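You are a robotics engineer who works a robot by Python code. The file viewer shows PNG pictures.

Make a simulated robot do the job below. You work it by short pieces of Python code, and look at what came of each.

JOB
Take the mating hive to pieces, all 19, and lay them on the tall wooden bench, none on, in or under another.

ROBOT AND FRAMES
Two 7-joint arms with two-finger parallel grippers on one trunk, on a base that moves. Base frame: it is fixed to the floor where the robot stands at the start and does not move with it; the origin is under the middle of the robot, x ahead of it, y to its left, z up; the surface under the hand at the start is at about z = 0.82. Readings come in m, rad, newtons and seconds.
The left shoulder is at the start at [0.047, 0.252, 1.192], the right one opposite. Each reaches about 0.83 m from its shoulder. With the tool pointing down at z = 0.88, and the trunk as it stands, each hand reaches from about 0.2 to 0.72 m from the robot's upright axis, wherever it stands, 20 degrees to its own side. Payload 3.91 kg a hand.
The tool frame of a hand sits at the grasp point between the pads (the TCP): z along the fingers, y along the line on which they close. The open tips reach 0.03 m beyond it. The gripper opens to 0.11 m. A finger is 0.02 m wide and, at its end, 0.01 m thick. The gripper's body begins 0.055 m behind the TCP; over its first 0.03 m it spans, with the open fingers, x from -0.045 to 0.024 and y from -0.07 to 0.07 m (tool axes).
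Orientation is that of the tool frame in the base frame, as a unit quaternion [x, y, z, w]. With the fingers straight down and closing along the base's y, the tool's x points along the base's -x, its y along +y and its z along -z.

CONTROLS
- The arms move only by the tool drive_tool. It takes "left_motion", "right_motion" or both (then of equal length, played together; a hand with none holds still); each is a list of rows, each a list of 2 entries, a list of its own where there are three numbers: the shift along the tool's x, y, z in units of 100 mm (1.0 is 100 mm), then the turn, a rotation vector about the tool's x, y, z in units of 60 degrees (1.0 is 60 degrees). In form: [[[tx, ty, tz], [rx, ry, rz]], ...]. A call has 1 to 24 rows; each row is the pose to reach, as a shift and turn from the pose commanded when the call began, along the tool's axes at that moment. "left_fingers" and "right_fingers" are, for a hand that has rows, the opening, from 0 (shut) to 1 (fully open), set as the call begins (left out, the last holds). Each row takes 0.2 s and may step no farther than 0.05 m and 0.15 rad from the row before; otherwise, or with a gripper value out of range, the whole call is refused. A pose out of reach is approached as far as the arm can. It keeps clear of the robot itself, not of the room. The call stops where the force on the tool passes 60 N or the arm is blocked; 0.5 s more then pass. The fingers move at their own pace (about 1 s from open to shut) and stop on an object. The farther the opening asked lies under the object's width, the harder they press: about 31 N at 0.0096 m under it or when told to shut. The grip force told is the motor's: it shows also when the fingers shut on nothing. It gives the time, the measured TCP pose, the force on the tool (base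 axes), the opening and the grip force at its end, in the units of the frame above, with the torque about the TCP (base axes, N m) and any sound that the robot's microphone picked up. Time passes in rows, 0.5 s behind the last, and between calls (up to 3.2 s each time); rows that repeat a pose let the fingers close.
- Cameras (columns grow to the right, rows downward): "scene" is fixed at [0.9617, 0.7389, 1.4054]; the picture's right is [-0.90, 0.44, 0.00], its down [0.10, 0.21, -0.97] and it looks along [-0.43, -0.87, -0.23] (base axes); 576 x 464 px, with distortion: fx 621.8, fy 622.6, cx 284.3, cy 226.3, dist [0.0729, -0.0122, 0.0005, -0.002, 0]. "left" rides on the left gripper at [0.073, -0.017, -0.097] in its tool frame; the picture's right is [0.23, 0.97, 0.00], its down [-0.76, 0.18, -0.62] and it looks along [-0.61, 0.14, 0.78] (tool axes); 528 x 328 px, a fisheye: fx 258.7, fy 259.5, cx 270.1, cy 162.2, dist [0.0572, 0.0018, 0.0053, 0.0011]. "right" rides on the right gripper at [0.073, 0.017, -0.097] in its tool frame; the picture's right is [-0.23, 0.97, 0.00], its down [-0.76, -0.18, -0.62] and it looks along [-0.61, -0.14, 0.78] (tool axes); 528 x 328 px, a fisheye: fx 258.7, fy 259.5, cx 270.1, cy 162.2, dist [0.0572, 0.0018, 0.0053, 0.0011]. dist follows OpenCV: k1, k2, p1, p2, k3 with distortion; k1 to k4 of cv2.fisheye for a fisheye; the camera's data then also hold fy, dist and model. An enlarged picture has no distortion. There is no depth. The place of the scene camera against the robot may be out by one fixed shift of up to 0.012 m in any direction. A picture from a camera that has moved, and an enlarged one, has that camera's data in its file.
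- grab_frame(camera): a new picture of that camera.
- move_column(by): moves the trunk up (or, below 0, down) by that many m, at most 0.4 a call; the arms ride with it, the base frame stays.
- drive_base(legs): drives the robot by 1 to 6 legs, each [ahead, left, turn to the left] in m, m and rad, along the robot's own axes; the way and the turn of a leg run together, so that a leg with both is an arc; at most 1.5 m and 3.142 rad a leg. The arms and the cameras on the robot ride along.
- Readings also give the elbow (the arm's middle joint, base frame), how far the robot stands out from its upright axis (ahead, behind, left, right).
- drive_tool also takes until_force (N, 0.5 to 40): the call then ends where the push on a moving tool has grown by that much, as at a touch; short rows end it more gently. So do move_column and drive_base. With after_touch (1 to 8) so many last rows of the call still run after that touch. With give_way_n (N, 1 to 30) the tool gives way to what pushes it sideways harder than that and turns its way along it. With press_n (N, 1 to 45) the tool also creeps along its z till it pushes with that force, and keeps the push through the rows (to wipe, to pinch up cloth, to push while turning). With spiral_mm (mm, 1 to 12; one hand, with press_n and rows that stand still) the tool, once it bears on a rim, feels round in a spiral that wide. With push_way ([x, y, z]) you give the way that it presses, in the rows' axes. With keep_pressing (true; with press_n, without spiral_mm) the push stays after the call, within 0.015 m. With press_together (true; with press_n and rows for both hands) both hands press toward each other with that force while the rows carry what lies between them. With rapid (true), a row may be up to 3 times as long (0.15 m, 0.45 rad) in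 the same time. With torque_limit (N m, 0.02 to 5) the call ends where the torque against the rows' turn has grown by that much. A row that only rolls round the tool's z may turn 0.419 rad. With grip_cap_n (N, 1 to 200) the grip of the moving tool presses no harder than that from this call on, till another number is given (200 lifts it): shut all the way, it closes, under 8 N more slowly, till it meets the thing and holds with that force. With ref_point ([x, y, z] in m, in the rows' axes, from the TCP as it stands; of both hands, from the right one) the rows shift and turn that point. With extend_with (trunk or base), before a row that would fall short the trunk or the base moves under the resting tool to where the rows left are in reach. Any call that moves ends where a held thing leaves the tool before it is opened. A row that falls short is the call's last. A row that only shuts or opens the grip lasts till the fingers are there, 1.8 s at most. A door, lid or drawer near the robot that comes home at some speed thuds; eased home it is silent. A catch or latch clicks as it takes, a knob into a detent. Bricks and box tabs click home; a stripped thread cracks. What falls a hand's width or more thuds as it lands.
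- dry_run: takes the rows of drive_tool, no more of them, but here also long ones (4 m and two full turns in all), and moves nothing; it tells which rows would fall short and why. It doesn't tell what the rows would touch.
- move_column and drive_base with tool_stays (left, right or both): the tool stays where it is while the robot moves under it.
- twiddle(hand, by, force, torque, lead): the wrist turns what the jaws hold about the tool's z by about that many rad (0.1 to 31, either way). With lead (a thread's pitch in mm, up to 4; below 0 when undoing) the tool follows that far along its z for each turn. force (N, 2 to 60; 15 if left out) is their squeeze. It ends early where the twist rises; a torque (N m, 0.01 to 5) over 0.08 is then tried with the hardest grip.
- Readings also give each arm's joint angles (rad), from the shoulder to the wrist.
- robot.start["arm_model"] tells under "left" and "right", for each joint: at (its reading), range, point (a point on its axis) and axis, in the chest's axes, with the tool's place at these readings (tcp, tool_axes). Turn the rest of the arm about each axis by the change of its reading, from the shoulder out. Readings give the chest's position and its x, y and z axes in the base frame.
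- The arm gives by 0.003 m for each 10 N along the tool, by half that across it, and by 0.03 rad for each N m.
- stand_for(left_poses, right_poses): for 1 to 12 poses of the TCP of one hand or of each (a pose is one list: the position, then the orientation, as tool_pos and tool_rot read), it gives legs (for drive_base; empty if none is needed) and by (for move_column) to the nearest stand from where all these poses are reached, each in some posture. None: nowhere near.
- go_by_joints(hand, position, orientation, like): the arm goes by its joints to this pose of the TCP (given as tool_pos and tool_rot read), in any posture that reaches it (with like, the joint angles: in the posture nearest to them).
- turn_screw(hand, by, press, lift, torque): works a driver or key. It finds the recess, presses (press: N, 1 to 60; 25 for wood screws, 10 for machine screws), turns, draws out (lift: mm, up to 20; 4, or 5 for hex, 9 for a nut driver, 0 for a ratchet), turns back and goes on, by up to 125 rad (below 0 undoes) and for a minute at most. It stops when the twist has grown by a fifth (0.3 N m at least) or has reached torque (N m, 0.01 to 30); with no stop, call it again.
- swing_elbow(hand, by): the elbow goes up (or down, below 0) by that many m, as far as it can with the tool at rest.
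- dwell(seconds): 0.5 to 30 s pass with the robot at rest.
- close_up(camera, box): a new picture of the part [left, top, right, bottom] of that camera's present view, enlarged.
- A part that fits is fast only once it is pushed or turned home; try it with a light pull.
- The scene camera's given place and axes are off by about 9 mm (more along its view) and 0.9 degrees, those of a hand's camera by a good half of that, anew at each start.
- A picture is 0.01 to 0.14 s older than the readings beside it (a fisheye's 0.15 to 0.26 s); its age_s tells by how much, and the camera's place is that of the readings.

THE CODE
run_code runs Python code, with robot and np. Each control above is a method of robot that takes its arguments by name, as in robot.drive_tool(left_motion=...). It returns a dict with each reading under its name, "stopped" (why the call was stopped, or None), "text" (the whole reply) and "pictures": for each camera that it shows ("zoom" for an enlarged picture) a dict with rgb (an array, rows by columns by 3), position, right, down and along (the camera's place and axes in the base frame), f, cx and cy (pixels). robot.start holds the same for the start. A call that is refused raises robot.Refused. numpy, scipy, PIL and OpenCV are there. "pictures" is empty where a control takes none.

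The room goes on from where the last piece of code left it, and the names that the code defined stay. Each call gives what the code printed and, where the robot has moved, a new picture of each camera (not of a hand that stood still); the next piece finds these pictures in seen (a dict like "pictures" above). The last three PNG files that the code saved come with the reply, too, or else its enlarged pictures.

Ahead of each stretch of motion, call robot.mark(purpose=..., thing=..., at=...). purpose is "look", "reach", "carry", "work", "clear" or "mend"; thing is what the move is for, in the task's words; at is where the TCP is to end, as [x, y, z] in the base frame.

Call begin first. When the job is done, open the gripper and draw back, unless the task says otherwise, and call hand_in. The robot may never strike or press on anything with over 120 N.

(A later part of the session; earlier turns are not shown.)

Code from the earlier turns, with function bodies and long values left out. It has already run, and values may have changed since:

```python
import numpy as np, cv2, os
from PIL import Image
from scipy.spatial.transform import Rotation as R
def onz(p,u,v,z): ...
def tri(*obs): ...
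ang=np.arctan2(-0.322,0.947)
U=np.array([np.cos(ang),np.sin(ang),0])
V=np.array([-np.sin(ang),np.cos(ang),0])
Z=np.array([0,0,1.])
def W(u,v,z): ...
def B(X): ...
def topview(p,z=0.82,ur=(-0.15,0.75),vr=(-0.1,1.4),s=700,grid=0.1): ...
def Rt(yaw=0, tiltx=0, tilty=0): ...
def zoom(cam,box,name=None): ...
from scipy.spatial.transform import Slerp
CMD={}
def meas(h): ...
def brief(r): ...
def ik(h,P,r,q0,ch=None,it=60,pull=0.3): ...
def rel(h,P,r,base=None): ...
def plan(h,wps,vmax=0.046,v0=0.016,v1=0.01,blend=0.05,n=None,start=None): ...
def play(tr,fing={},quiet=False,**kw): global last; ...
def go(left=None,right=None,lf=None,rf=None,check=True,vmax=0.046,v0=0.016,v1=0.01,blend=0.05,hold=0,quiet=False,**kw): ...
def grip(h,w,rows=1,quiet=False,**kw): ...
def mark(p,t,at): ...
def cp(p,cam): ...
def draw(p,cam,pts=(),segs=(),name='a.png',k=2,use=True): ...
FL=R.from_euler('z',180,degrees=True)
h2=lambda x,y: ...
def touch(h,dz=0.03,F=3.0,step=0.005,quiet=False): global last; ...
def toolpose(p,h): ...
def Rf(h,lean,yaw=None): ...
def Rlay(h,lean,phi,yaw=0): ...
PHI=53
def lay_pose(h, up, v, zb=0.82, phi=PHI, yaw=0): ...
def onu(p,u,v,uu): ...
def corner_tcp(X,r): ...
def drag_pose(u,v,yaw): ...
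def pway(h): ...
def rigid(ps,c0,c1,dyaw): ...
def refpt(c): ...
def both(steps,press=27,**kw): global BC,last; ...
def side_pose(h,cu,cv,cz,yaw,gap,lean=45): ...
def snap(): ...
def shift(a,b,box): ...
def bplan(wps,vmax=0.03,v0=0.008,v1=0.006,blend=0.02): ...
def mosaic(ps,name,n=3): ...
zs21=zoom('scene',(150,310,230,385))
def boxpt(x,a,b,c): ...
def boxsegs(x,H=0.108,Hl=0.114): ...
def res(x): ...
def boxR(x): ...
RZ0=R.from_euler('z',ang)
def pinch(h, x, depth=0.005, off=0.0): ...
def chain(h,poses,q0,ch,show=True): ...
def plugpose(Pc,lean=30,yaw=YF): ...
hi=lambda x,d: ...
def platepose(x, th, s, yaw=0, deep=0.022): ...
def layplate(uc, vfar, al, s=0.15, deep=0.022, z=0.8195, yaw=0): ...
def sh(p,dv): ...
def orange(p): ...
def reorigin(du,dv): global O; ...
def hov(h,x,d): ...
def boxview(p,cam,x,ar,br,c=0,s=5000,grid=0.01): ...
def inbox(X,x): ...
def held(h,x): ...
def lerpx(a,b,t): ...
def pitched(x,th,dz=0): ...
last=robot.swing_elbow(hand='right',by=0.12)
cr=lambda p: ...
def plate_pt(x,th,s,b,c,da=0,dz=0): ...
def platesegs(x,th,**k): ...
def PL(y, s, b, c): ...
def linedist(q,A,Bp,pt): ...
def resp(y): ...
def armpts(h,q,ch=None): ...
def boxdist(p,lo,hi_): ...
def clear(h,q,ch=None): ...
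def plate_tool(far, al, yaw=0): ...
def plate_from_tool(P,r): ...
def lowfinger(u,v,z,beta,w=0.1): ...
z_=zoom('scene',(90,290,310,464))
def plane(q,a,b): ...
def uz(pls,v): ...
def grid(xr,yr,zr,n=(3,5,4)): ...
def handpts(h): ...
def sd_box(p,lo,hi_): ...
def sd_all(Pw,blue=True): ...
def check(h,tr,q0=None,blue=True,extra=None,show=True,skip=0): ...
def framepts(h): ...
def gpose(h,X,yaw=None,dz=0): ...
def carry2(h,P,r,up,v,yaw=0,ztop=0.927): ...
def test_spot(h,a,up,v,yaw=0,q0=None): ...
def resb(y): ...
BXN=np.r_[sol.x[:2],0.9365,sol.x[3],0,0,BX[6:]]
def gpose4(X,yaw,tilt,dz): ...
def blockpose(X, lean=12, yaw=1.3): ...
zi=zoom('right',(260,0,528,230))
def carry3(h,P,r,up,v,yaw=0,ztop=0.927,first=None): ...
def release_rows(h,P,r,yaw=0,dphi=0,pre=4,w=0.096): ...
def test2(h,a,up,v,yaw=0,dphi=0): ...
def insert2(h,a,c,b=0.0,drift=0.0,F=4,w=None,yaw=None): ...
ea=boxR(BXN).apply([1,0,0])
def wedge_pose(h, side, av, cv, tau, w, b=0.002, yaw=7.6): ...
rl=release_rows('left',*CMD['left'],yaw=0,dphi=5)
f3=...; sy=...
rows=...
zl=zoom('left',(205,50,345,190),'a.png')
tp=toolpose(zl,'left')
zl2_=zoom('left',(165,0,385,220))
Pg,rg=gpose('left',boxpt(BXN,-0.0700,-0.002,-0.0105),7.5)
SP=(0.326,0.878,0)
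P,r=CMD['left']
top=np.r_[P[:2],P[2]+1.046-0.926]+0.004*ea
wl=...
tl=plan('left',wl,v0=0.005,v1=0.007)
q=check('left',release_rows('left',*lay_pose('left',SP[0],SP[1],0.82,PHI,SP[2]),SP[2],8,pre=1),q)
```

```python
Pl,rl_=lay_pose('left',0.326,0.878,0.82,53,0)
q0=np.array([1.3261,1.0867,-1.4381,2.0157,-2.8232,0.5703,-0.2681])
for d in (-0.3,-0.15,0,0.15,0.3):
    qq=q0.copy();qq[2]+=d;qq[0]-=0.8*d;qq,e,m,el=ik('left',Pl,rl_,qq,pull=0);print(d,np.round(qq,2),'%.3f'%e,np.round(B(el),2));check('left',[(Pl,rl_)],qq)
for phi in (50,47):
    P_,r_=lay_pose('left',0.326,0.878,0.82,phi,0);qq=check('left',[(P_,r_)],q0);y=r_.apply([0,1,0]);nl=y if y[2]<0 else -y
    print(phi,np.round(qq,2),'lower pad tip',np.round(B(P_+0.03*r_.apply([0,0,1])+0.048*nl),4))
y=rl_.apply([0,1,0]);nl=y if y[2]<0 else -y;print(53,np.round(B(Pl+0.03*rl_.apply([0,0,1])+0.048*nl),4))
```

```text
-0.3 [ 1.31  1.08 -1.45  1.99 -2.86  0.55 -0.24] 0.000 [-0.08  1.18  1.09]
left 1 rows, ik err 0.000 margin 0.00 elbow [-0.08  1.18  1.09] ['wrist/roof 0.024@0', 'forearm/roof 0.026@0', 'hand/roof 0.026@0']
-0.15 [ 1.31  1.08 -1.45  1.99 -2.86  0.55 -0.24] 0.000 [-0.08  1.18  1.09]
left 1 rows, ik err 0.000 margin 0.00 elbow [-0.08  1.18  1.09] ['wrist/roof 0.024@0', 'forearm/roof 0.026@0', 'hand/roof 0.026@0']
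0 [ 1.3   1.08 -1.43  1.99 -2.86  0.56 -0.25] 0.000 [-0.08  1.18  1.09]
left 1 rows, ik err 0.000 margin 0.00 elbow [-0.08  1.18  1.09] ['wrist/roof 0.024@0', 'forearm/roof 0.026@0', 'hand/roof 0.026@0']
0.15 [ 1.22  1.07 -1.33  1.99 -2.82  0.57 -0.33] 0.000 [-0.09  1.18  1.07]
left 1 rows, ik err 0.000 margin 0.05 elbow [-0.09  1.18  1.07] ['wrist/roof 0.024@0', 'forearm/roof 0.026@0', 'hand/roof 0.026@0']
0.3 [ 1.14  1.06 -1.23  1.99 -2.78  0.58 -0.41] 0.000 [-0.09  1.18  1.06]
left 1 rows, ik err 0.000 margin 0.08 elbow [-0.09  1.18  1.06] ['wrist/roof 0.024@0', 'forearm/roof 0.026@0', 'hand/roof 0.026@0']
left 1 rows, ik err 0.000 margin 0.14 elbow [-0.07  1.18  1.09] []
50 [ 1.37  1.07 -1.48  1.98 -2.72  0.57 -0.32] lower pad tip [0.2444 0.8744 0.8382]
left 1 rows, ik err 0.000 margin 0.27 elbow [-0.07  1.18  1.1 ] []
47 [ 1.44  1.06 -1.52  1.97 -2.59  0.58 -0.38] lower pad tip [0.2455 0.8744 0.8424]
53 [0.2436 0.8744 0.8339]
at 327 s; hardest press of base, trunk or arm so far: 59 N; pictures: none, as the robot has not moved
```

```python
PH=49
wl=[(P+0.026*Z+0.0005*ea,r,0.01),(top+0.003*Z,r,0.014),(W(0.11,0.865,1.062),Rlay('left',22,14,4),0.05),lay_pose('left',SP[0]-0.012,SP[1]+0.005,0.92,44,0)+(0.04,),lay_pose('left',SP[0],SP[1],0.831,PH,0)]
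tl=plan('left',wl,v0=0.005,v1=0.007);q=check('left',tl,extra=framepts('left'),skip=6)
t=robot.dry_run(left_motion=[rel('left',*x) for x in tl])['text'];print(t)
mark('carry','frame of the mating hive',tl[-1][0])
if 'every row' in t and play({'left':tl},quiet=True):
    b=touch('left',0.02,3,step=0.004,quiet=True);print(b,'frame touch at',B(meas('left')[0])-B(lay_pose('left',*SP[:2],0.82,PH,0)[0]),last['left_width']);brief(last)
```

```text
left 16 rows, ik err 0.000 margin 0.10 elbow [-0.07  1.18  1.1 ] ['load/bench 0.012@15', 'load/blue 0.015@9']
every row is in reach
True frame touch at [0.0024 0.0008 0.0029] 0.0191
t 331.6 stopped=stopped in row 4 (left hand): the force on the tool changed by as much as was asked; the commanded pose now lies on the row's line, as far along as the tool got
 left uvz [0.2577 0.8865 0.897 ] w 0.0191 gf 31.2 F [-0.3, 0.2, -0.7] T [-0.03, 0.06, -0.01] q [ 1.36  1.07 -1.44  1.98 -2.65  0.58 -0.38]
 right uvz [0.4098 0.5956 0.936 ] w 0.0962 gf 0.1 F [-0.5, 0.9, 0.2] T [0.03, 0.05, 0.0] q [ 1.78  0.39 -1.77  1.3  -2.3   0.51 -0.37] 
 chest [-0.2517  0.6517  1.1977] ["left joints allow a turn about the tool's z of: [2.967, -4.887]", 'hardest press of base, trunk or arm so far: 59 N', 'stops so far: 2', "stopped in row 4 (left hand): the force on the tool changed by as much as was asked; the commanded pose now lies on the row's line, as far along as the tool got"]
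at 332 s; hardest press of base, trunk or arm so far: 59 N; pictures: scene, left
```

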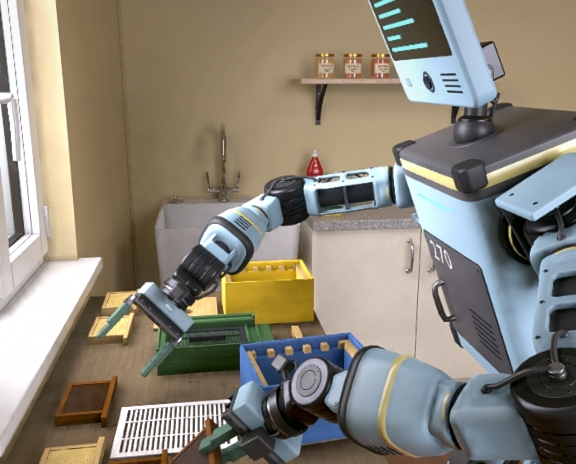

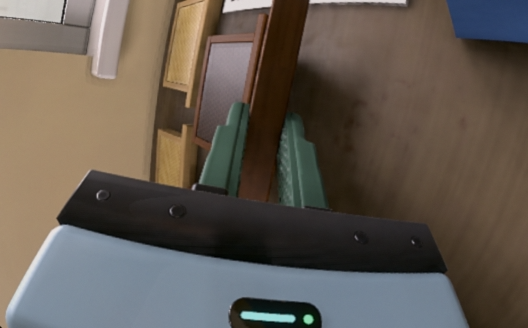

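```python
qi=cp(zi,'right');q2=cp(zs21,'scene');q3=cp(z_,'scene')
for nm,a,qq,b in (('back left',(665,466),q2,(566,338)),('back right',(657,516),q2,(561,313)),('front left',(287,534),q3,(710,251)),('front right',(293,587),q3,(708,239))):
    X,e=tri((qi,*h2(*a)),(qq,*h2(*b)));print(nm,B(X),e)
for z in (0.8505,0.853): print(z,'insert corners',[np.round(B(onz(qi,*h2(*a),z))[:2],4) for a in ((50,309),(948,60),(772,702))])
P,r=CMD['left'];rl=release_rows('left',P,r,yaw=0,dphi=3)
rl=rl[:4]+[(rl[3][0]-0.004*Z,rl[3][1])]+[(X-0.007*Z*f,rr) for (X,rr),f in zip(rl[4:],(1,1,1,1,0.3))]
y=rl[7][1].apply([0,1,0]);nl=y if y[2]<0 else -y;print('lowest shell corner',np.round(B(rl[7][0]+rl[7][1].apply([-0.01,0,0.03])+0.058*nl),4))
check('left',rl);print(robot.dry_run(left_motion=[rel('left',*x) for x in rl])['text'])
```

```text
back left [0.3124 0.4166 0.8658] [0.001, 0.001]
back right [0.3132 0.4058 0.8658] [0.0013, 0.0013]
front left [0.2333 0.4181 0.8668] [0.0014, 0.0014]
front right [0.2339 0.4054 0.8669] [0.001, 0.001]
0.8505 insert corners [array([0.1863, 0.475 ]), array([0.357 , 0.4779]), array([0.3636, 0.3438])]
0.853 insert corners [array([0.1863, 0.4747]), array([0.3545, 0.4775]), array([0.3611, 0.3454])]
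lowest shell corner [0.2282 0.8845 0.8245]
left 10 rows, ik err 0.000 margin 0.21 elbow [-0.09  1.19  1.11] ['hand/roof 0.029@5']
every row is in reach
at 332 s; hardest press of base, trunk or arm so far: 59 N; pictures: scene
```

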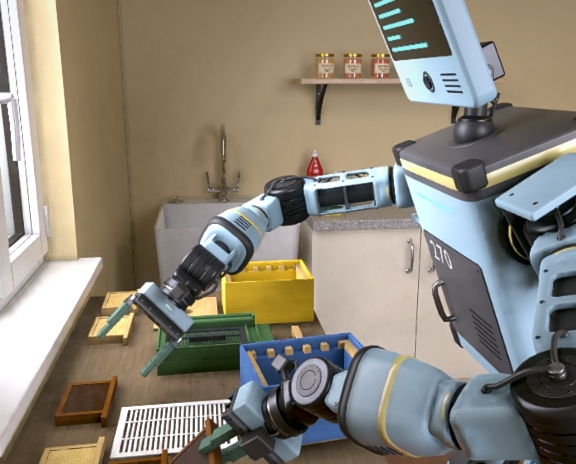

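```python
mark('clear','frame of the mating hive',rl[-1][0])
if play({'left':rl},{'left':0.096},quiet=True):
    f4=zoom('left',(0,0,528,328))
    rB=Rf('left',10,7.3);PB=boxpt(BXN,0.0985,0,-0.058)-0.03*rB.apply([0,0,1]);zb_t=rB.apply([0,0,1])
    rI=Rt(1.3,0,-10)*FL;PI=W(0.273,0.4115,0.8555)-0.03*rI.apply([0,0,1]);print(np.round(RZ0.inv().apply(rI.as_matrix().T),2))
    wl=[(W(0.205,0.85,1.0),Rlay('left',18,15,4),0.05),(PB-0.105*zb_t,rB,0.03),(PB-0.072*zb_t,rB)]
    wr=[(W(0.33,0.5,0.99),R.from_quat(Slerp([0,1],R.concatenate([CMD['right'][1],rI]))(0.55).as_quat()),0.05),(PI+0.07*Z,rI,0.03),(PI+0.035*Z,rI)]
    check('left',plan('left',wl));check('right',plan('right',wr))
    mark('reach','blue box of the mating hive',PB)
    go(left=wl,right=wr,lf=0.036,rf=0.026,v0=0.025,v1=0.008)
    zl=zoom('left',(145,0,425,280));zr=zoom('right',(145,0,425,280))
    Image.fromarray(boxview(zl,'left',BXN,(0.06,0.13),(-0.1,0.1),c=0,s=5000)).save('a.png');draw(f4,'left',name='b.png')
    Image.fromarray(topview(cp(zr,'right'),z=0.865,ur=(0.17,0.38),vr=(0.33,0.49),s=3500,grid=0.01)).save('c.png')
    for h,p in (('left',zl),('right',zr)): CMD[h]=toolpose(p,h)
    print('left tip',np.round(inbox(CMD['left'][0]+CMD['left'][1].apply([0,0,.03]),BXN),4),'right tip',B(CMD['right'][0]+CMD['right'][1].apply([0,0,.03])))
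```

```text
[[ 0.98  0.02  0.17]
 [ 0.02 -1.    0.  ]
 [ 0.17  0.   -0.98]]
left 10 rows, ik err 0.000 margin 0.38 elbow [0.07 1.05 1.15] []
right 17 rows, ik err 0.000 margin 0.54 elbow [0.02 0.19 1.13] []
left rows 16 err 0.0033 0.006
right rows 16 err 0.0045 0.008
t 338.4 stopped=None
 left uvz [0.1901 0.7307 0.98  ] w 0.0359 gf 0.0 F [-0.2, 0.0, 0.4] T [0.03, 0.01, 0.03] q [ 1.79  0.53 -1.47  1.82 -1.66  1.46 -0.17]
 right uvz [0.2651 0.4105 0.9165] w 0.0261 gf 0.0 F [0.1, 0.6, 0.1] T [0.02, -0.02, -0.01] q [ 1.69  0.78 -1.5   1.68 -1.89  1.38  0.9 ] 
 chest [-0.2518  0.6517  1.198 ] ["left joints allow a turn about the tool's z of: [2.793, -3.142]", "right joints allow a turn about the tool's z of: [2.094, -3.84]", 'hardest press of base, trunk or arm so far: 59 N', 'stops so far: 2']
left tip [0.0962 0.0095 0.014 ] right tip [0.2709 0.4107 0.8869]
at 338 s; hardest press of base, trunk or arm so far: 59 N; pictures: scene, right, left, a.png, b.png, c.png
```

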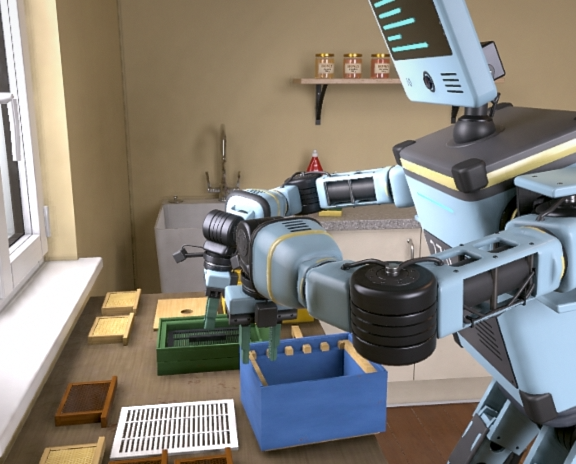

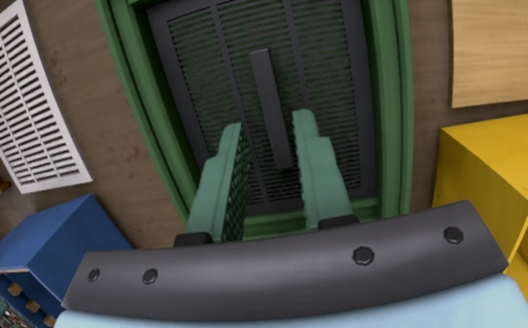

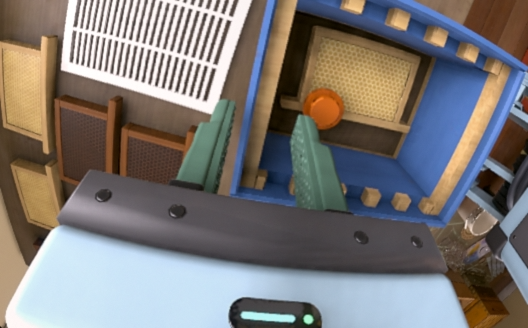

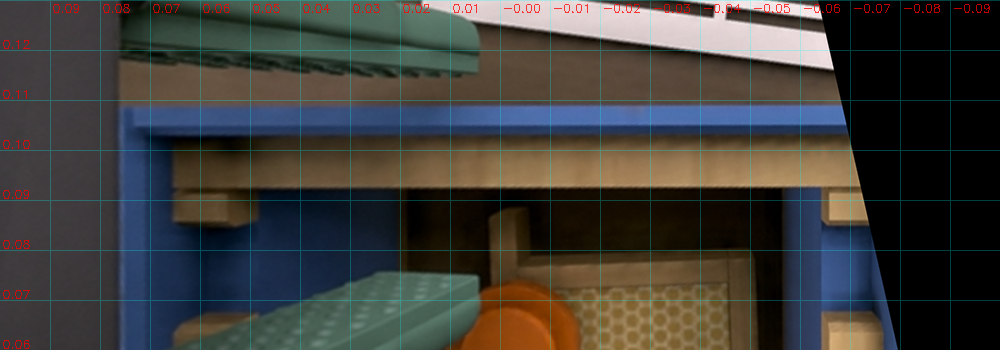

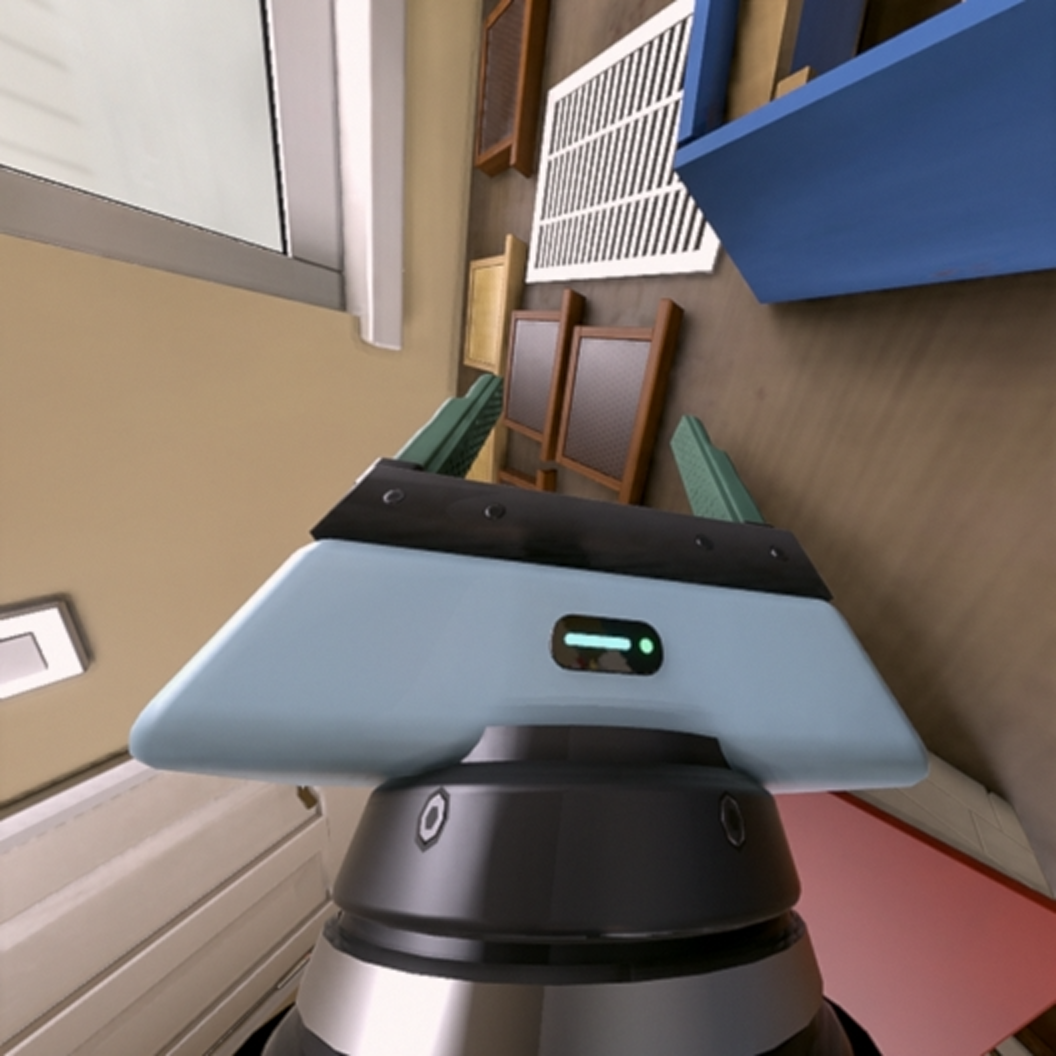

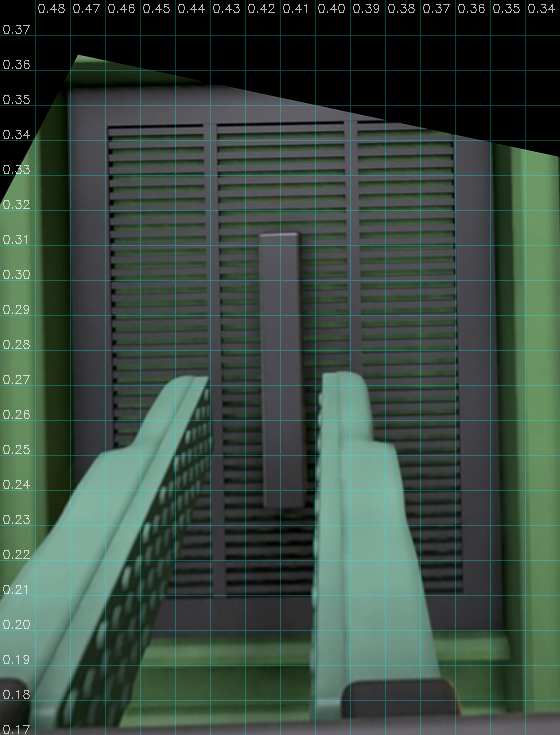

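```python
PB=boxpt(BXN,0.100,-0.004,-0.058)-0.03*zb_t;PI=W(0.274,0.4098,0.856)-0.03*rI.apply([0,0,1])
tl=[(PB-d*zb_t,rB) for d in (0.064,0.05,0.034,0.019,0.007,0.002,0)];tr=[(PI+d*Z,rI) for d in (0.027,0.021,0.015,0.009,0.005,0.002,0)]
check('left',tl);check('right',tr)
mark('reach','blue box of the mating hive',PB)
ok=play({'left':tl,'right':tr},quiet=True,until_force=5)
if ok: play({h:[CMD[h]] for h in CMD},{'left':0,'right':0})
zl=zoom('left',(145,0,425,280));zr=zoom('right',(145,0,425,280));mosaic([zl,zr],'a.png',2)
```

```text
left 7 rows, ik err 0.000 margin 0.56 elbow [0.07 1.03 1.12] ['hand/blue 0.018@6']
right 7 rows, ik err 0.000 margin 0.63 elbow [0.02 0.19 1.12] []
left rows 1 err 0.0014 0.005
right rows 1 err 0.0033 0.008
t 342.4 stopped=None
 left uvz [0.1967 0.7163 0.909 ] w 0.0181 gf 30.9 F [-2.3, 0.6, 0.0] T [-0.02, -0.07, 0.02] q [ 1.68  0.48 -1.53  1.72 -1.77  1.36 -0.2 ]
 right uvz [0.271  0.4121 0.8853] w 0.0111 gf 31.0 F [-0.7, -1.2, 0.1] T [-0.04, 0.01, -0.1] q [ 1.64  0.74 -1.51  1.62 -1.93  1.33  0.89] 
 chest [-0.2519  0.6516  1.198 ] ["left joints allow a turn about the tool's z of: [2.793, -3.491]", "right joints allow a turn about the tool's z of: [2.618, -3.84]", 'hardest press of base, trunk or arm so far: 59 N', 'stops so far: 2']
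at 342 s; hardest press of base, trunk or arm so far: 59 N; pictures: scene, right, left, a.png
```

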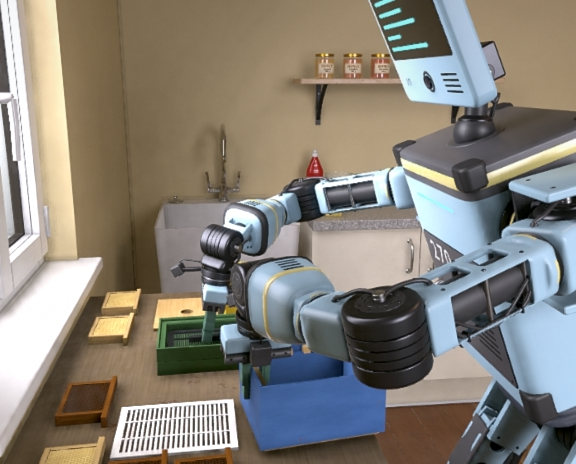

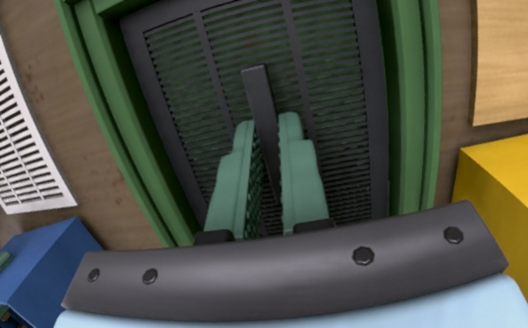

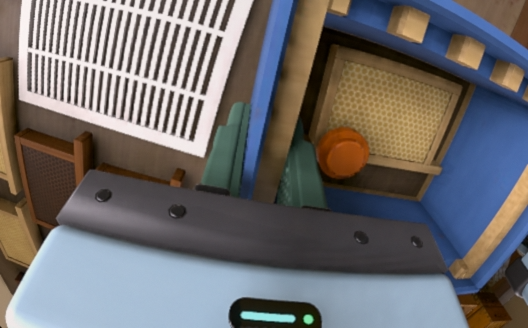

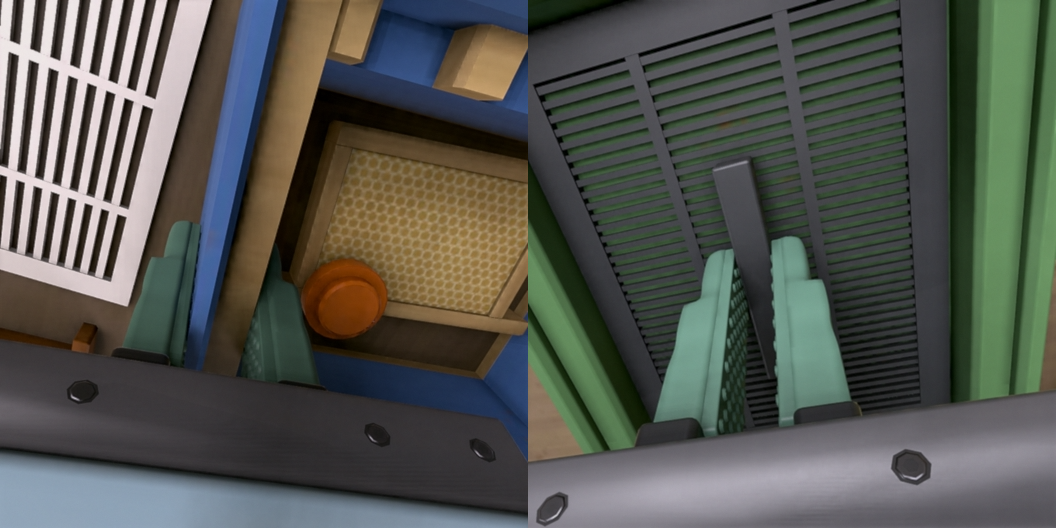

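```python
XA=BXN.copy();XA[:2]=B(boxpt(BXN,0.0015,-0.004,0))[:2]
CMD['left']=toolpose(zl,'left');GB=(inbox(CMD['left'][0],XA),boxR(XA).inv()*CMD['left'][1])
def hb(x): return W(*x[:3])+boxR(x).apply(GB[0]),boxR(x)*GB[1]
XF=XA.copy();XF[:2]=(0.116,0.868);XF[3]=0
def up_(x,d,p=1.0): y=hi(x,d);y[4]=np.radians(p);y[2]+=0.1*np.radians(p);return y
wl=[hb(up_(XA,0.06))+(0.012,),hb(up_(XF,0.052))+(0.025,),hb(up_(XF,0.006))]
tl=plan('left',wl,v0=0.005,v1=0.006,vmax=0.036)
for P,r in tl:
    Q=r*GB[1].inv();c=P-Q.apply(GB[0]);print(np.round(B(c),3),end=' ')
check('left',tl,blue=False)
mark('carry','blue box of the mating hive',hb(XF)[0])
t=robot.dry_run(left_motion=[rel('left',*x) for x in tl])['text'];print(t)
if 'every row' in t: play({'left':tl})
zs29=zoom('scene',(200,300,420,464));draw(zs29,'scene',segs=boxsegs(up_(XF,0.006),0.1092,0.117),name='a.png')
```

```text
[0.1   0.698 0.941] [0.1   0.698 0.96 ] [0.1   0.699 0.993] [0.103 0.735 0.997] [0.107 0.772 0.995] [0.11  0.809 0.993] [0.114 0.846 0.991] [0.116 0.868 0.969] [0.116 0.868 0.95 ] [0.116 0.868 0.944] left 10 rows, ik err 0.000 margin 0.55 elbow [0.01 1.13 1.13] []
every row is in reach
left rows 10 err 0.0021 0.010
t 345.0 stopped=None
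 left uvz [0.2135 0.8746 0.9146] w 0.0181 gf 30.9 F [-0.2, 0.2, -5.8] T [-0.14, -0.56, 0.01] q [ 1.66  0.84 -1.47  1.75 -1.65  1.37 -0.68]
 right uvz [0.2713 0.4122 0.8853] w 0.0111 gf 31.3 F [0.6, -0.2, 0.1] T [-0.05, 0.03, 0.0] q [ 1.64  0.74 -1.51  1.62 -1.93  1.33  0.89] 
 chest [-0.25    0.6521  1.1987] ["left joints allow a turn about the tool's z of: [2.269, -3.665]", 'hardest press of base, trunk or arm so far: 59 N', 'stops so far: 2']
at 345 s; hardest press of base, trunk or arm so far: 59 N; pictures: scene, left, a.png
```

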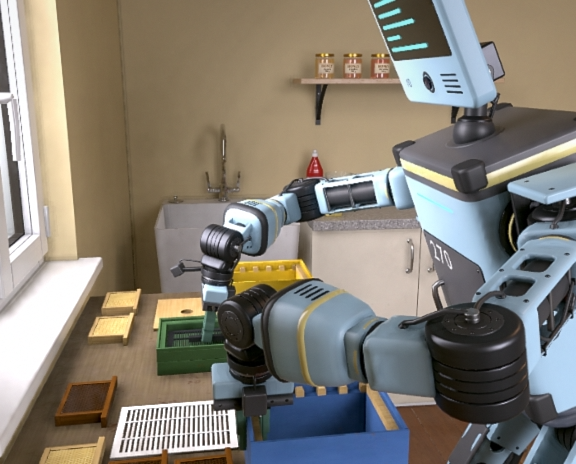

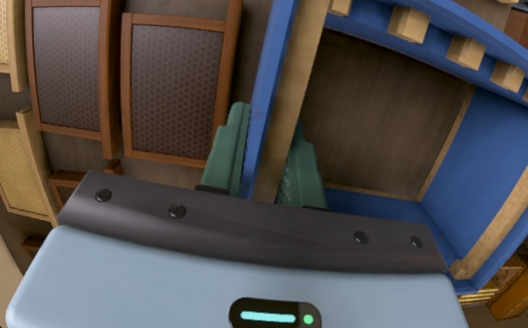

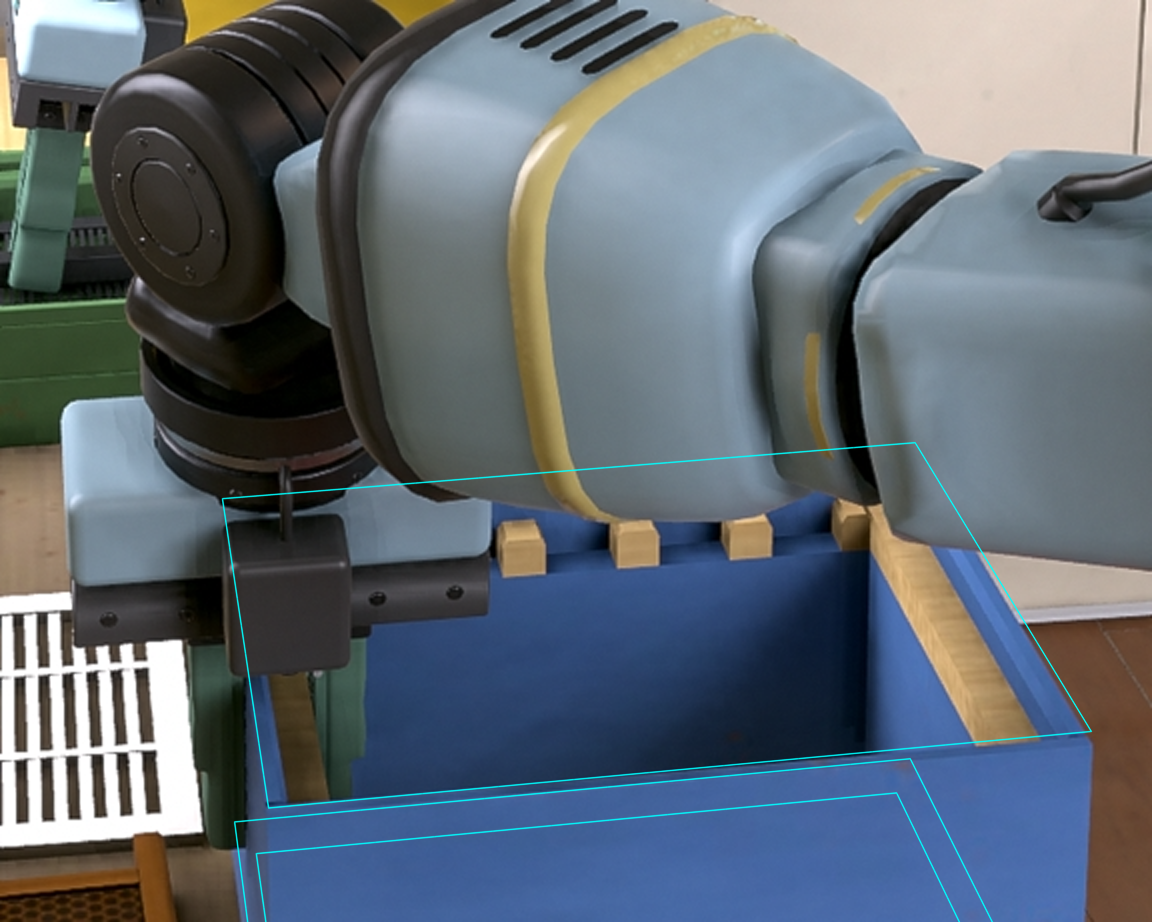

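```python
rows=[hb(up_(XF,d,p)) for d,p in ((0.004,0.8),(0.002,0.5),(0.0,0.2),(-0.0015,0),(-0.003,0))]
play({'left':rows},until_force=6)
r_=robot.dwell(seconds=0.5) if False else None
zl=zoom('left',(0,0,528,328));print(B(toolpose(zl,'left')[0])-B(hb(XF)[0]));draw(zl,'left',name='a.png')
```

```text
left rows 5 err 0.0032 0.005
t 346.6 stopped=stopped in row 5 (left hand): the force on the tool changed by as much as was asked; the commanded pose now lies on the row's line, as far along as the tool got
 left uvz [0.2166 0.8747 0.9089] w 0.0181 gf 30.5 F [0.0, -0.5, -5.6] T [-0.21, -0.56, 0.02] q [ 1.66  0.83 -1.48  1.74 -1.66  1.36 -0.68]
 right uvz [0.2709 0.4122 0.8853] w 0.0111 gf 30.9 F [-1.2, -1.4, 0.1] T [-0.04, -0.02, 0.03] q [ 1.64  0.74 -1.51  1.62 -1.93  1.33  0.89] 
 chest [-0.2502  0.6521  1.1986] ["left joints allow a turn about the tool's z of: [2.269, -3.665]", 'hardest press of base, trunk or arm so far: 59 N', 'stops so far: 2', "stopped in row 5 (left hand): the force on the tool changed by as much as was asked; the commanded pose now lies on the row's line, as far along as the tool got"]
[0.0018 0.0006 0.0001]
at 347 s; hardest press of base, trunk or arm so far: 59 N; pictures: scene, left, a.png
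```

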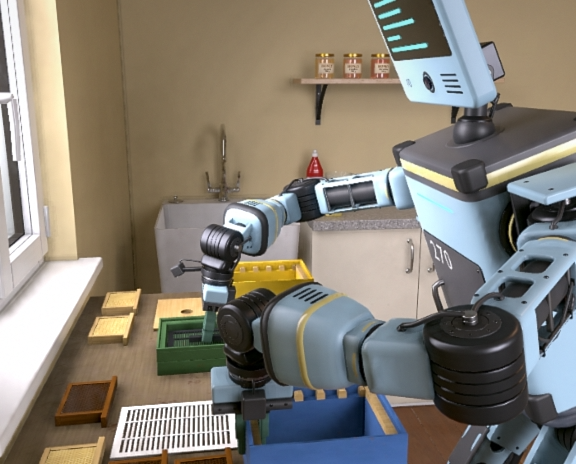

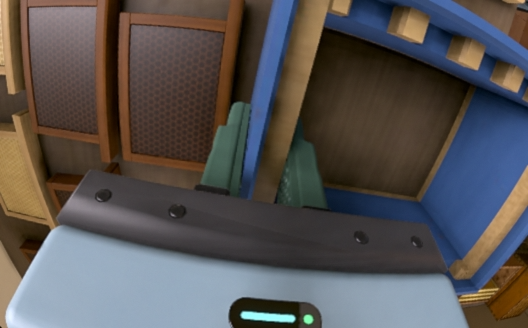

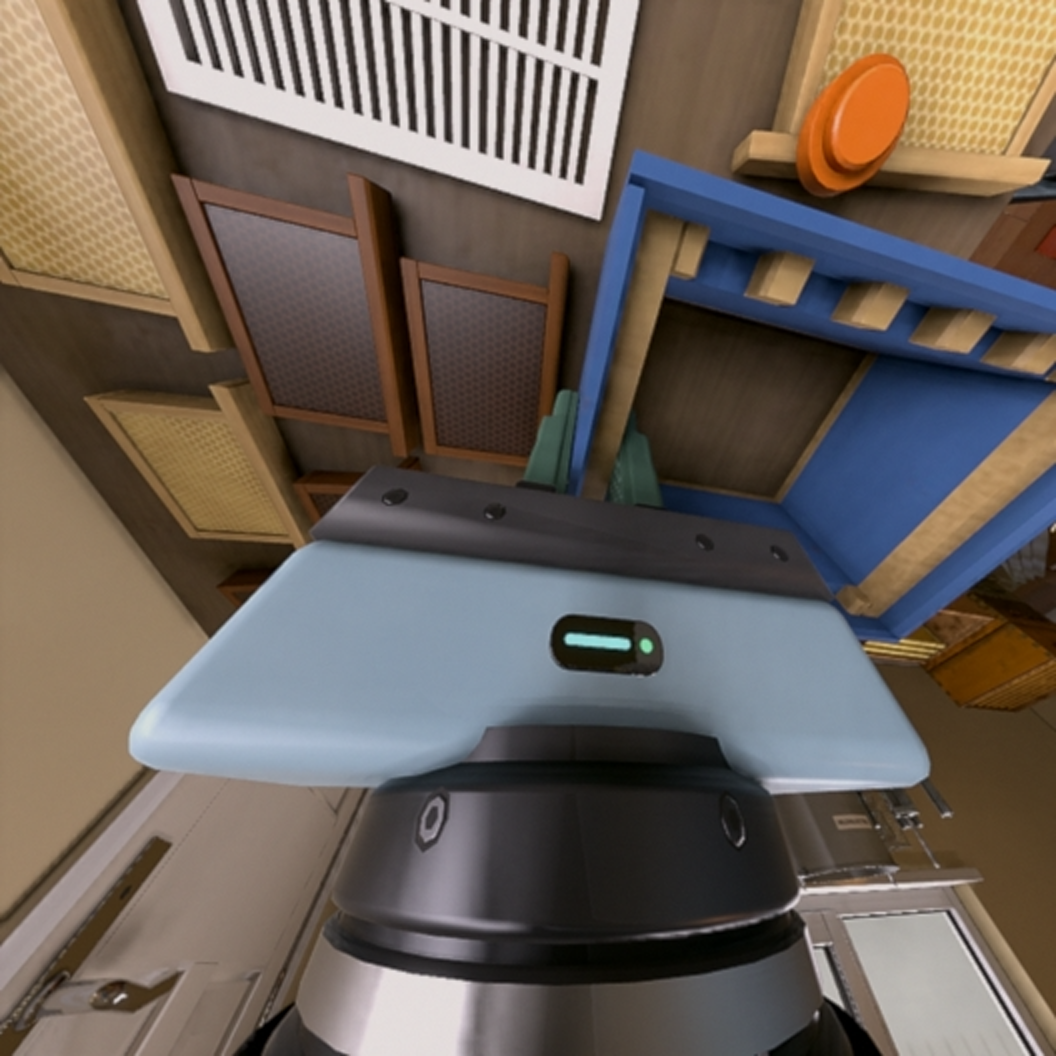

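```python
q=cp(zl,'left');Xp=onz(q,*h2(872,108),0.8565);print('plug',B(Xp))
P,r=CMD['left']=toolpose(zl,'left');zt=r.apply([0,0,1])
rP=Rf('left',0,8);PP=np.r_[Xp[:2],0.8385+0.003]+0.03*Z
st=(P-0.001*Z,r)
tl=[st]*3+plan('left',[(P-0.085*zt,r,0.015),(PP+0.115*Z+0.01*V,rP,0.03),(PP+0.035*Z,rP)],v0=0.008,v1=0.008,start=st)
BXN=XF.copy();check('left',tl)
for X,rr in tl: print(np.round(B(X+rr.apply([0,0,.03])),3),end=' ')
t=robot.dry_run(left_motion=[rel('left',*x) for x in tl])['text'];print(t)
```

```text
plug [0.1293 0.7251 0.8565]
left 14 rows, ik err 0.000 margin 0.41 elbow [0.07 1.03 1.12] ['hand/blue 0.019@2']
[0.217 0.869 0.879] [0.217 0.869 0.879] [0.217 0.869 0.879] [0.217 0.87  0.886] [0.217 0.873 0.906] [0.217 0.879 0.938] [0.206 0.865 0.963] [0.186 0.83  0.961] [0.165 0.795 0.959] [0.144 0.76  0.958] [0.13  0.733 0.936] [0.129 0.728 0.903] [0.129 0.726 0.884] [0.129 0.725 0.876] every row is in reach
at 347 s; hardest press of base, trunk or arm so far: 59 N; pictures: scene
```

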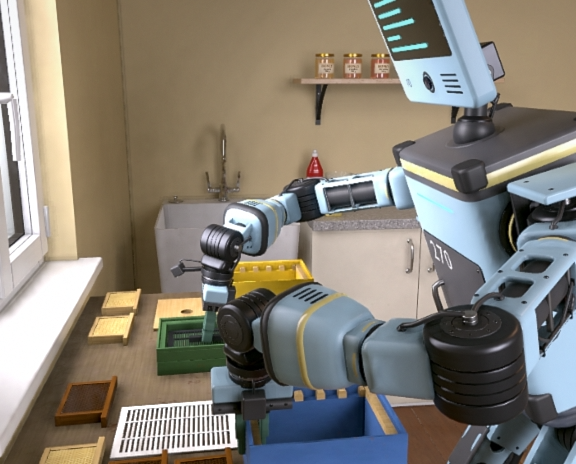

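```python
mark('clear','blue box of the mating hive',tl[-1][0])
play({'left':tl},{'left':0.058})
zl=zoom('left',(145,0,425,280));draw(zl,'left',name='a.png');CMD['left']=toolpose(zl,'left')
Image.fromarray(topview(cp(seen['left'] if False else robot.grab_frame(camera='left')['pictures']['left'],'left'),z=0.838,ur=(-0.02,0.26),vr=(0.58,0.80),s=3500,grid=0.01)).save('b.png')
print(B(CMD['left'][0]+CMD['left'][1].apply([0,0,.03])))
```

```text
left rows 14 err 0.0034 0.011
t 349.8 stopped=None
 left uvz [0.1266 0.7248 0.9045] w 0.0581 gf 0.0 F [-0.3, -0.4, 0.0] T [-0.02, 0.0, 0.0] q [ 1.69  0.47 -1.59  1.95 -1.83  1.52  0.05]
 right uvz [0.2711 0.4121 0.8853] w 0.0111 gf 30.9 F [0.0, -0.4, 0.0] T [0.03, 0.02, 0.0] q [ 1.64  0.74 -1.51  1.62 -1.93  1.33  0.89] 
 chest [-0.2504  0.6519  1.1989] ["left joints allow a turn about the tool's z of: [2.967, -3.142]", 'hardest press of base, trunk or arm so far: 59 N', 'stops so far: 2']
[0.1267 0.7235 0.8745]
at 350 s; hardest press of base, trunk or arm so far: 59 N; pictures: scene, left, a.png, b.png
```

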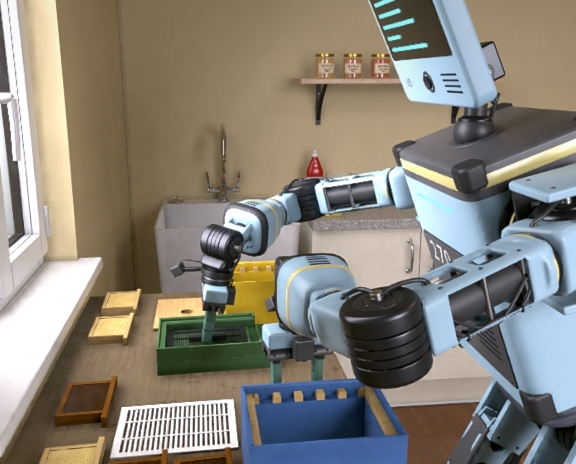

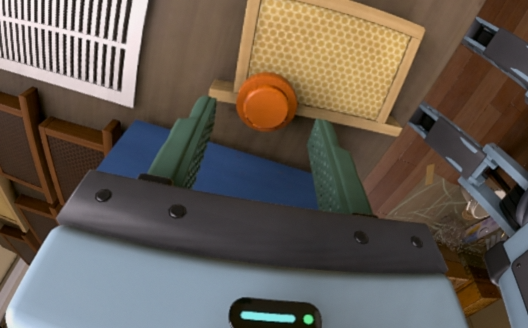

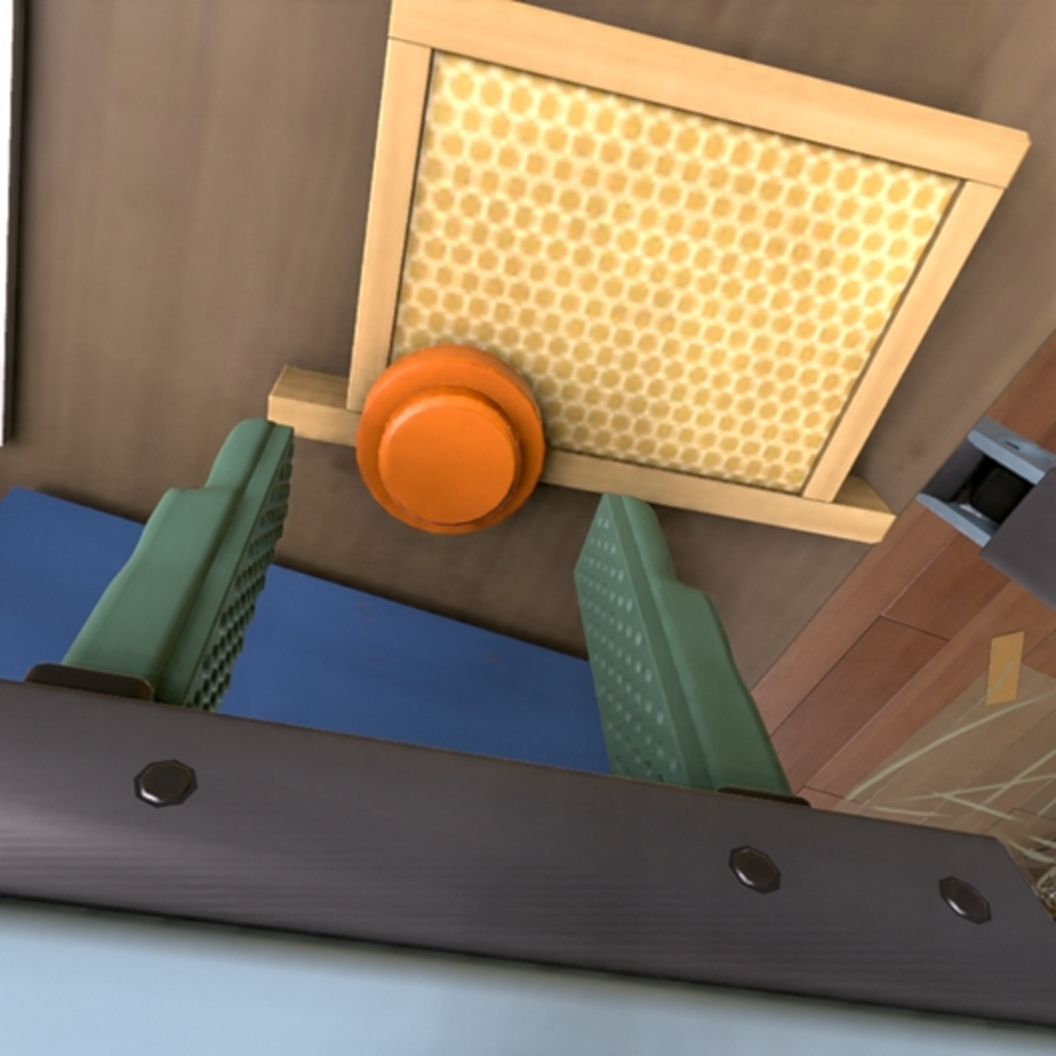

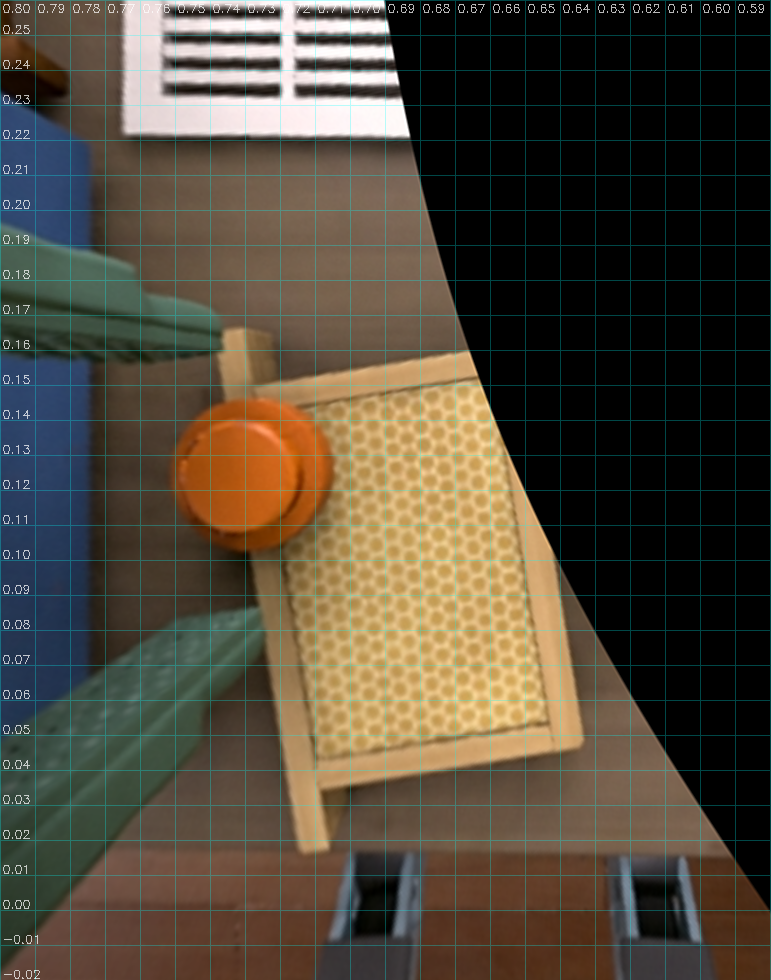

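```python
q=cp(zl,'left');Xp=onz(q,*h2(447,458),0.8565);print(B(Xp),B(onz(q,*h2(450,433),0.85)))
PP=np.r_[Xp[:2],0.8385+0.0025]+0.03*Z
tl=[(PP+d*Z,rP) for d in (0.027,0.017,0.008,0.003,0)];check('left',tl)
mark('reach','plug of the mating hive',PP)
ok=play({'left':tl},quiet=True,until_force=4)
grip('left',0)
PP2=W(0.278,1.05,0.8195+0.0025+0.03);rP2=Rf('left',0,3)
wl=[(PP+0.125*Z,rP,0.03),(W(0.255,1.0,0.995),rP2,0.05),(PP2+0.05*Z,rP2,0.03),(PP2+0.004*Z,rP2)]
rI2=Rt(9,0,-10)*FL
GI=PI-W(0.2735,0.4098,0.8485)
PI2=W(0.11,0.5665,0.8195)+R.from_euler('z',7.7,degrees=True).apply(GI)
wr=[(PI+0.05*Z,rI,0.008),(W(0.2,0.52,PI[2]+0.052),Rt(5,0,-10)*FL,0.04),(PI2+0.075*Z,rI2,0.02),(PI2+0.008*Z,rI2)]
ins=rI.inv().apply(W(0.2735,0.4098,0.8485)+R.from_euler('z',ang+np.radians(1.3)).apply(grid((-.087,.087),(-.066,.066),(0,0.004),(9,7,2)))-PI)
tl=plan('left',wl,v0=0.008,v1=0.007);tr=plan('right',wr,v0=0.004,v1=0.007,n=len(tl))
check('left',tl,extra=grid((-.02,.02),(-.02,.02),(0.015,0.033),(3,3,2)),skip=1);check('right',tr,extra=ins,skip=3)
print([np.round(B(x[0]),3) for x in tr]);print(robot.dry_run(left_motion=[rel('left',*x) for x in tl],right_motion=[rel('right',*x) for x in tr])['text'])
```

```text
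[0.1267 0.7223 0.8565] [0.1272 0.7197 0.85  ]
left 5 rows, ik err 0.000 margin 0.49 elbow [0.07 1.02 1.1 ] ['hand/blue 0.014@4']
left rows 1 err 0.0025 0.003
t 352.5 stopped=None
 left uvz [0.1258 0.7242 0.8723] w 0.0407 gf 31.1 F [-0.6, -0.4, 0.3] T [-0.02, 0.0, 0.0] q [ 1.64  0.46 -1.63  1.9  -1.88  1.48  0.03]
 right uvz [0.271  0.4122 0.8853] w 0.0111 gf 31.0 F [-0.7, -0.2, 0.9] T [-0.02, -0.02, 0.02] q [ 1.64  0.74 -1.51  1.62 -1.93  1.33  0.89] 
 chest [-0.2504  0.6519  1.1989] ["left joints allow a turn about the tool's z of: [2.967, -3.142]", 'hardest press of base, trunk or arm so far: 59 N', 'stops so far: 2']
left 16 rows, ik err 0.000 margin 0.36 elbow [-0.01  1.14  1.12] ['load/bench 0.003@15', 'hand/blue 0.014@0', 'load/roof 0.025@12', 'load/blue 0.026@9']
right 16 rows, ik err 0.000 margin 0.36 elbow [0.05 0.25 1.08] ['load/bench 0.008@15', 'load/floor 0.008@15']
[array([0.269, 0.41 , 0.888]), array([0.269, 0.41 , 0.899]), array([0.269, 0.41 , 0.917]), array([0.262, 0.42 , 0.936]), array([0.248, 0.443, 0.936]), array([0.234, 0.466, 0.937]), array([0.219, 0.489, 0.937]), array([0.202, 0.51 , 0.937]), array([0.182, 0.527, 0.936]), array([0.158, 0.54 , 0.935]), array([0.134, 0.552, 0.933]), array([0.11 , 0.563, 0.927]), array([0.105, 0.566, 0.902]), array([0.105, 0.566, 0.881]), array([0.105, 0.566, 0.869]), array([0.105, 0.566, 0.865])]
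every row is in reach
at 353 s; hardest press of base, trunk or arm so far: 59 N; pictures: scene, left
```

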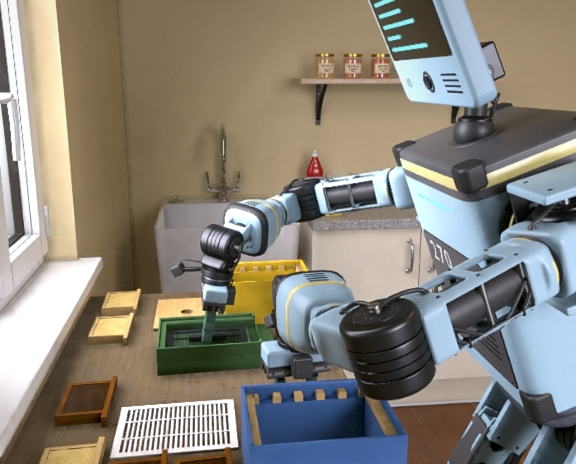

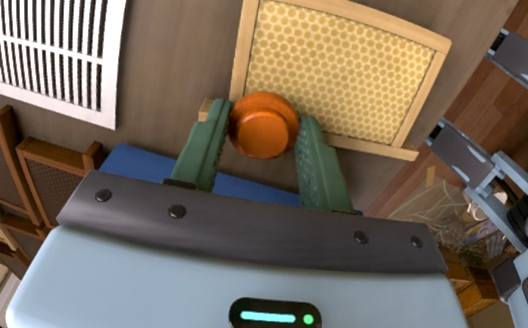

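```python
mark('carry','mesh insert of the mating hive',PI2)
play({'left':tl,'right':tr})
pr=robot.grab_frame(camera='right')['pictures']['right'];pl_=robot.grab_frame(camera='left')['pictures']['left']
Image.fromarray(topview(cp(pr,'right'),z=0.833,ur=(-0.02,0.26),vr=(0.42,0.70),s=3200,grid=0.02)).save('a.png')
Image.fromarray(topview(cp(pl_,'left'),z=0.833,ur=(0.18,0.46),vr=(0.9,1.18),s=2600,grid=0.02)).save('b.png')
```

```text
left rows 16 err 0.0018 0.007
right rows 16 err 0.0053 0.006
t 356.1 stopped=None
 left uvz [0.278  1.0518 0.8561] w 0.0407 gf 30.9 F [0.2, 0.0, -0.1] T [-0.01, 0.01, -0.01] q [ 1.63  0.88 -1.53  1.27 -1.7   1.33 -1.11]
 right uvz [0.1099 0.5685 0.8642] w 0.0111 gf 30.8 F [0.1, 0.6, -0.5] T [-0.05, 0.0, 0.0] q [ 1.57  0.52 -1.63  2.08 -2.14  1.49  1.44] 
 chest [-0.2502  0.6519  1.1982] ["left joints allow a turn about the tool's z of: [1.745, -4.014]", "right joints allow a turn about the tool's z of: [2.094, -4.887]", 'hardest press of base, trunk or arm so far: 59 N', 'stops so far: 2']
at 356 s; hardest press of base, trunk or arm so far: 59 N; pictures: scene, right, left, a.png, b.png
```

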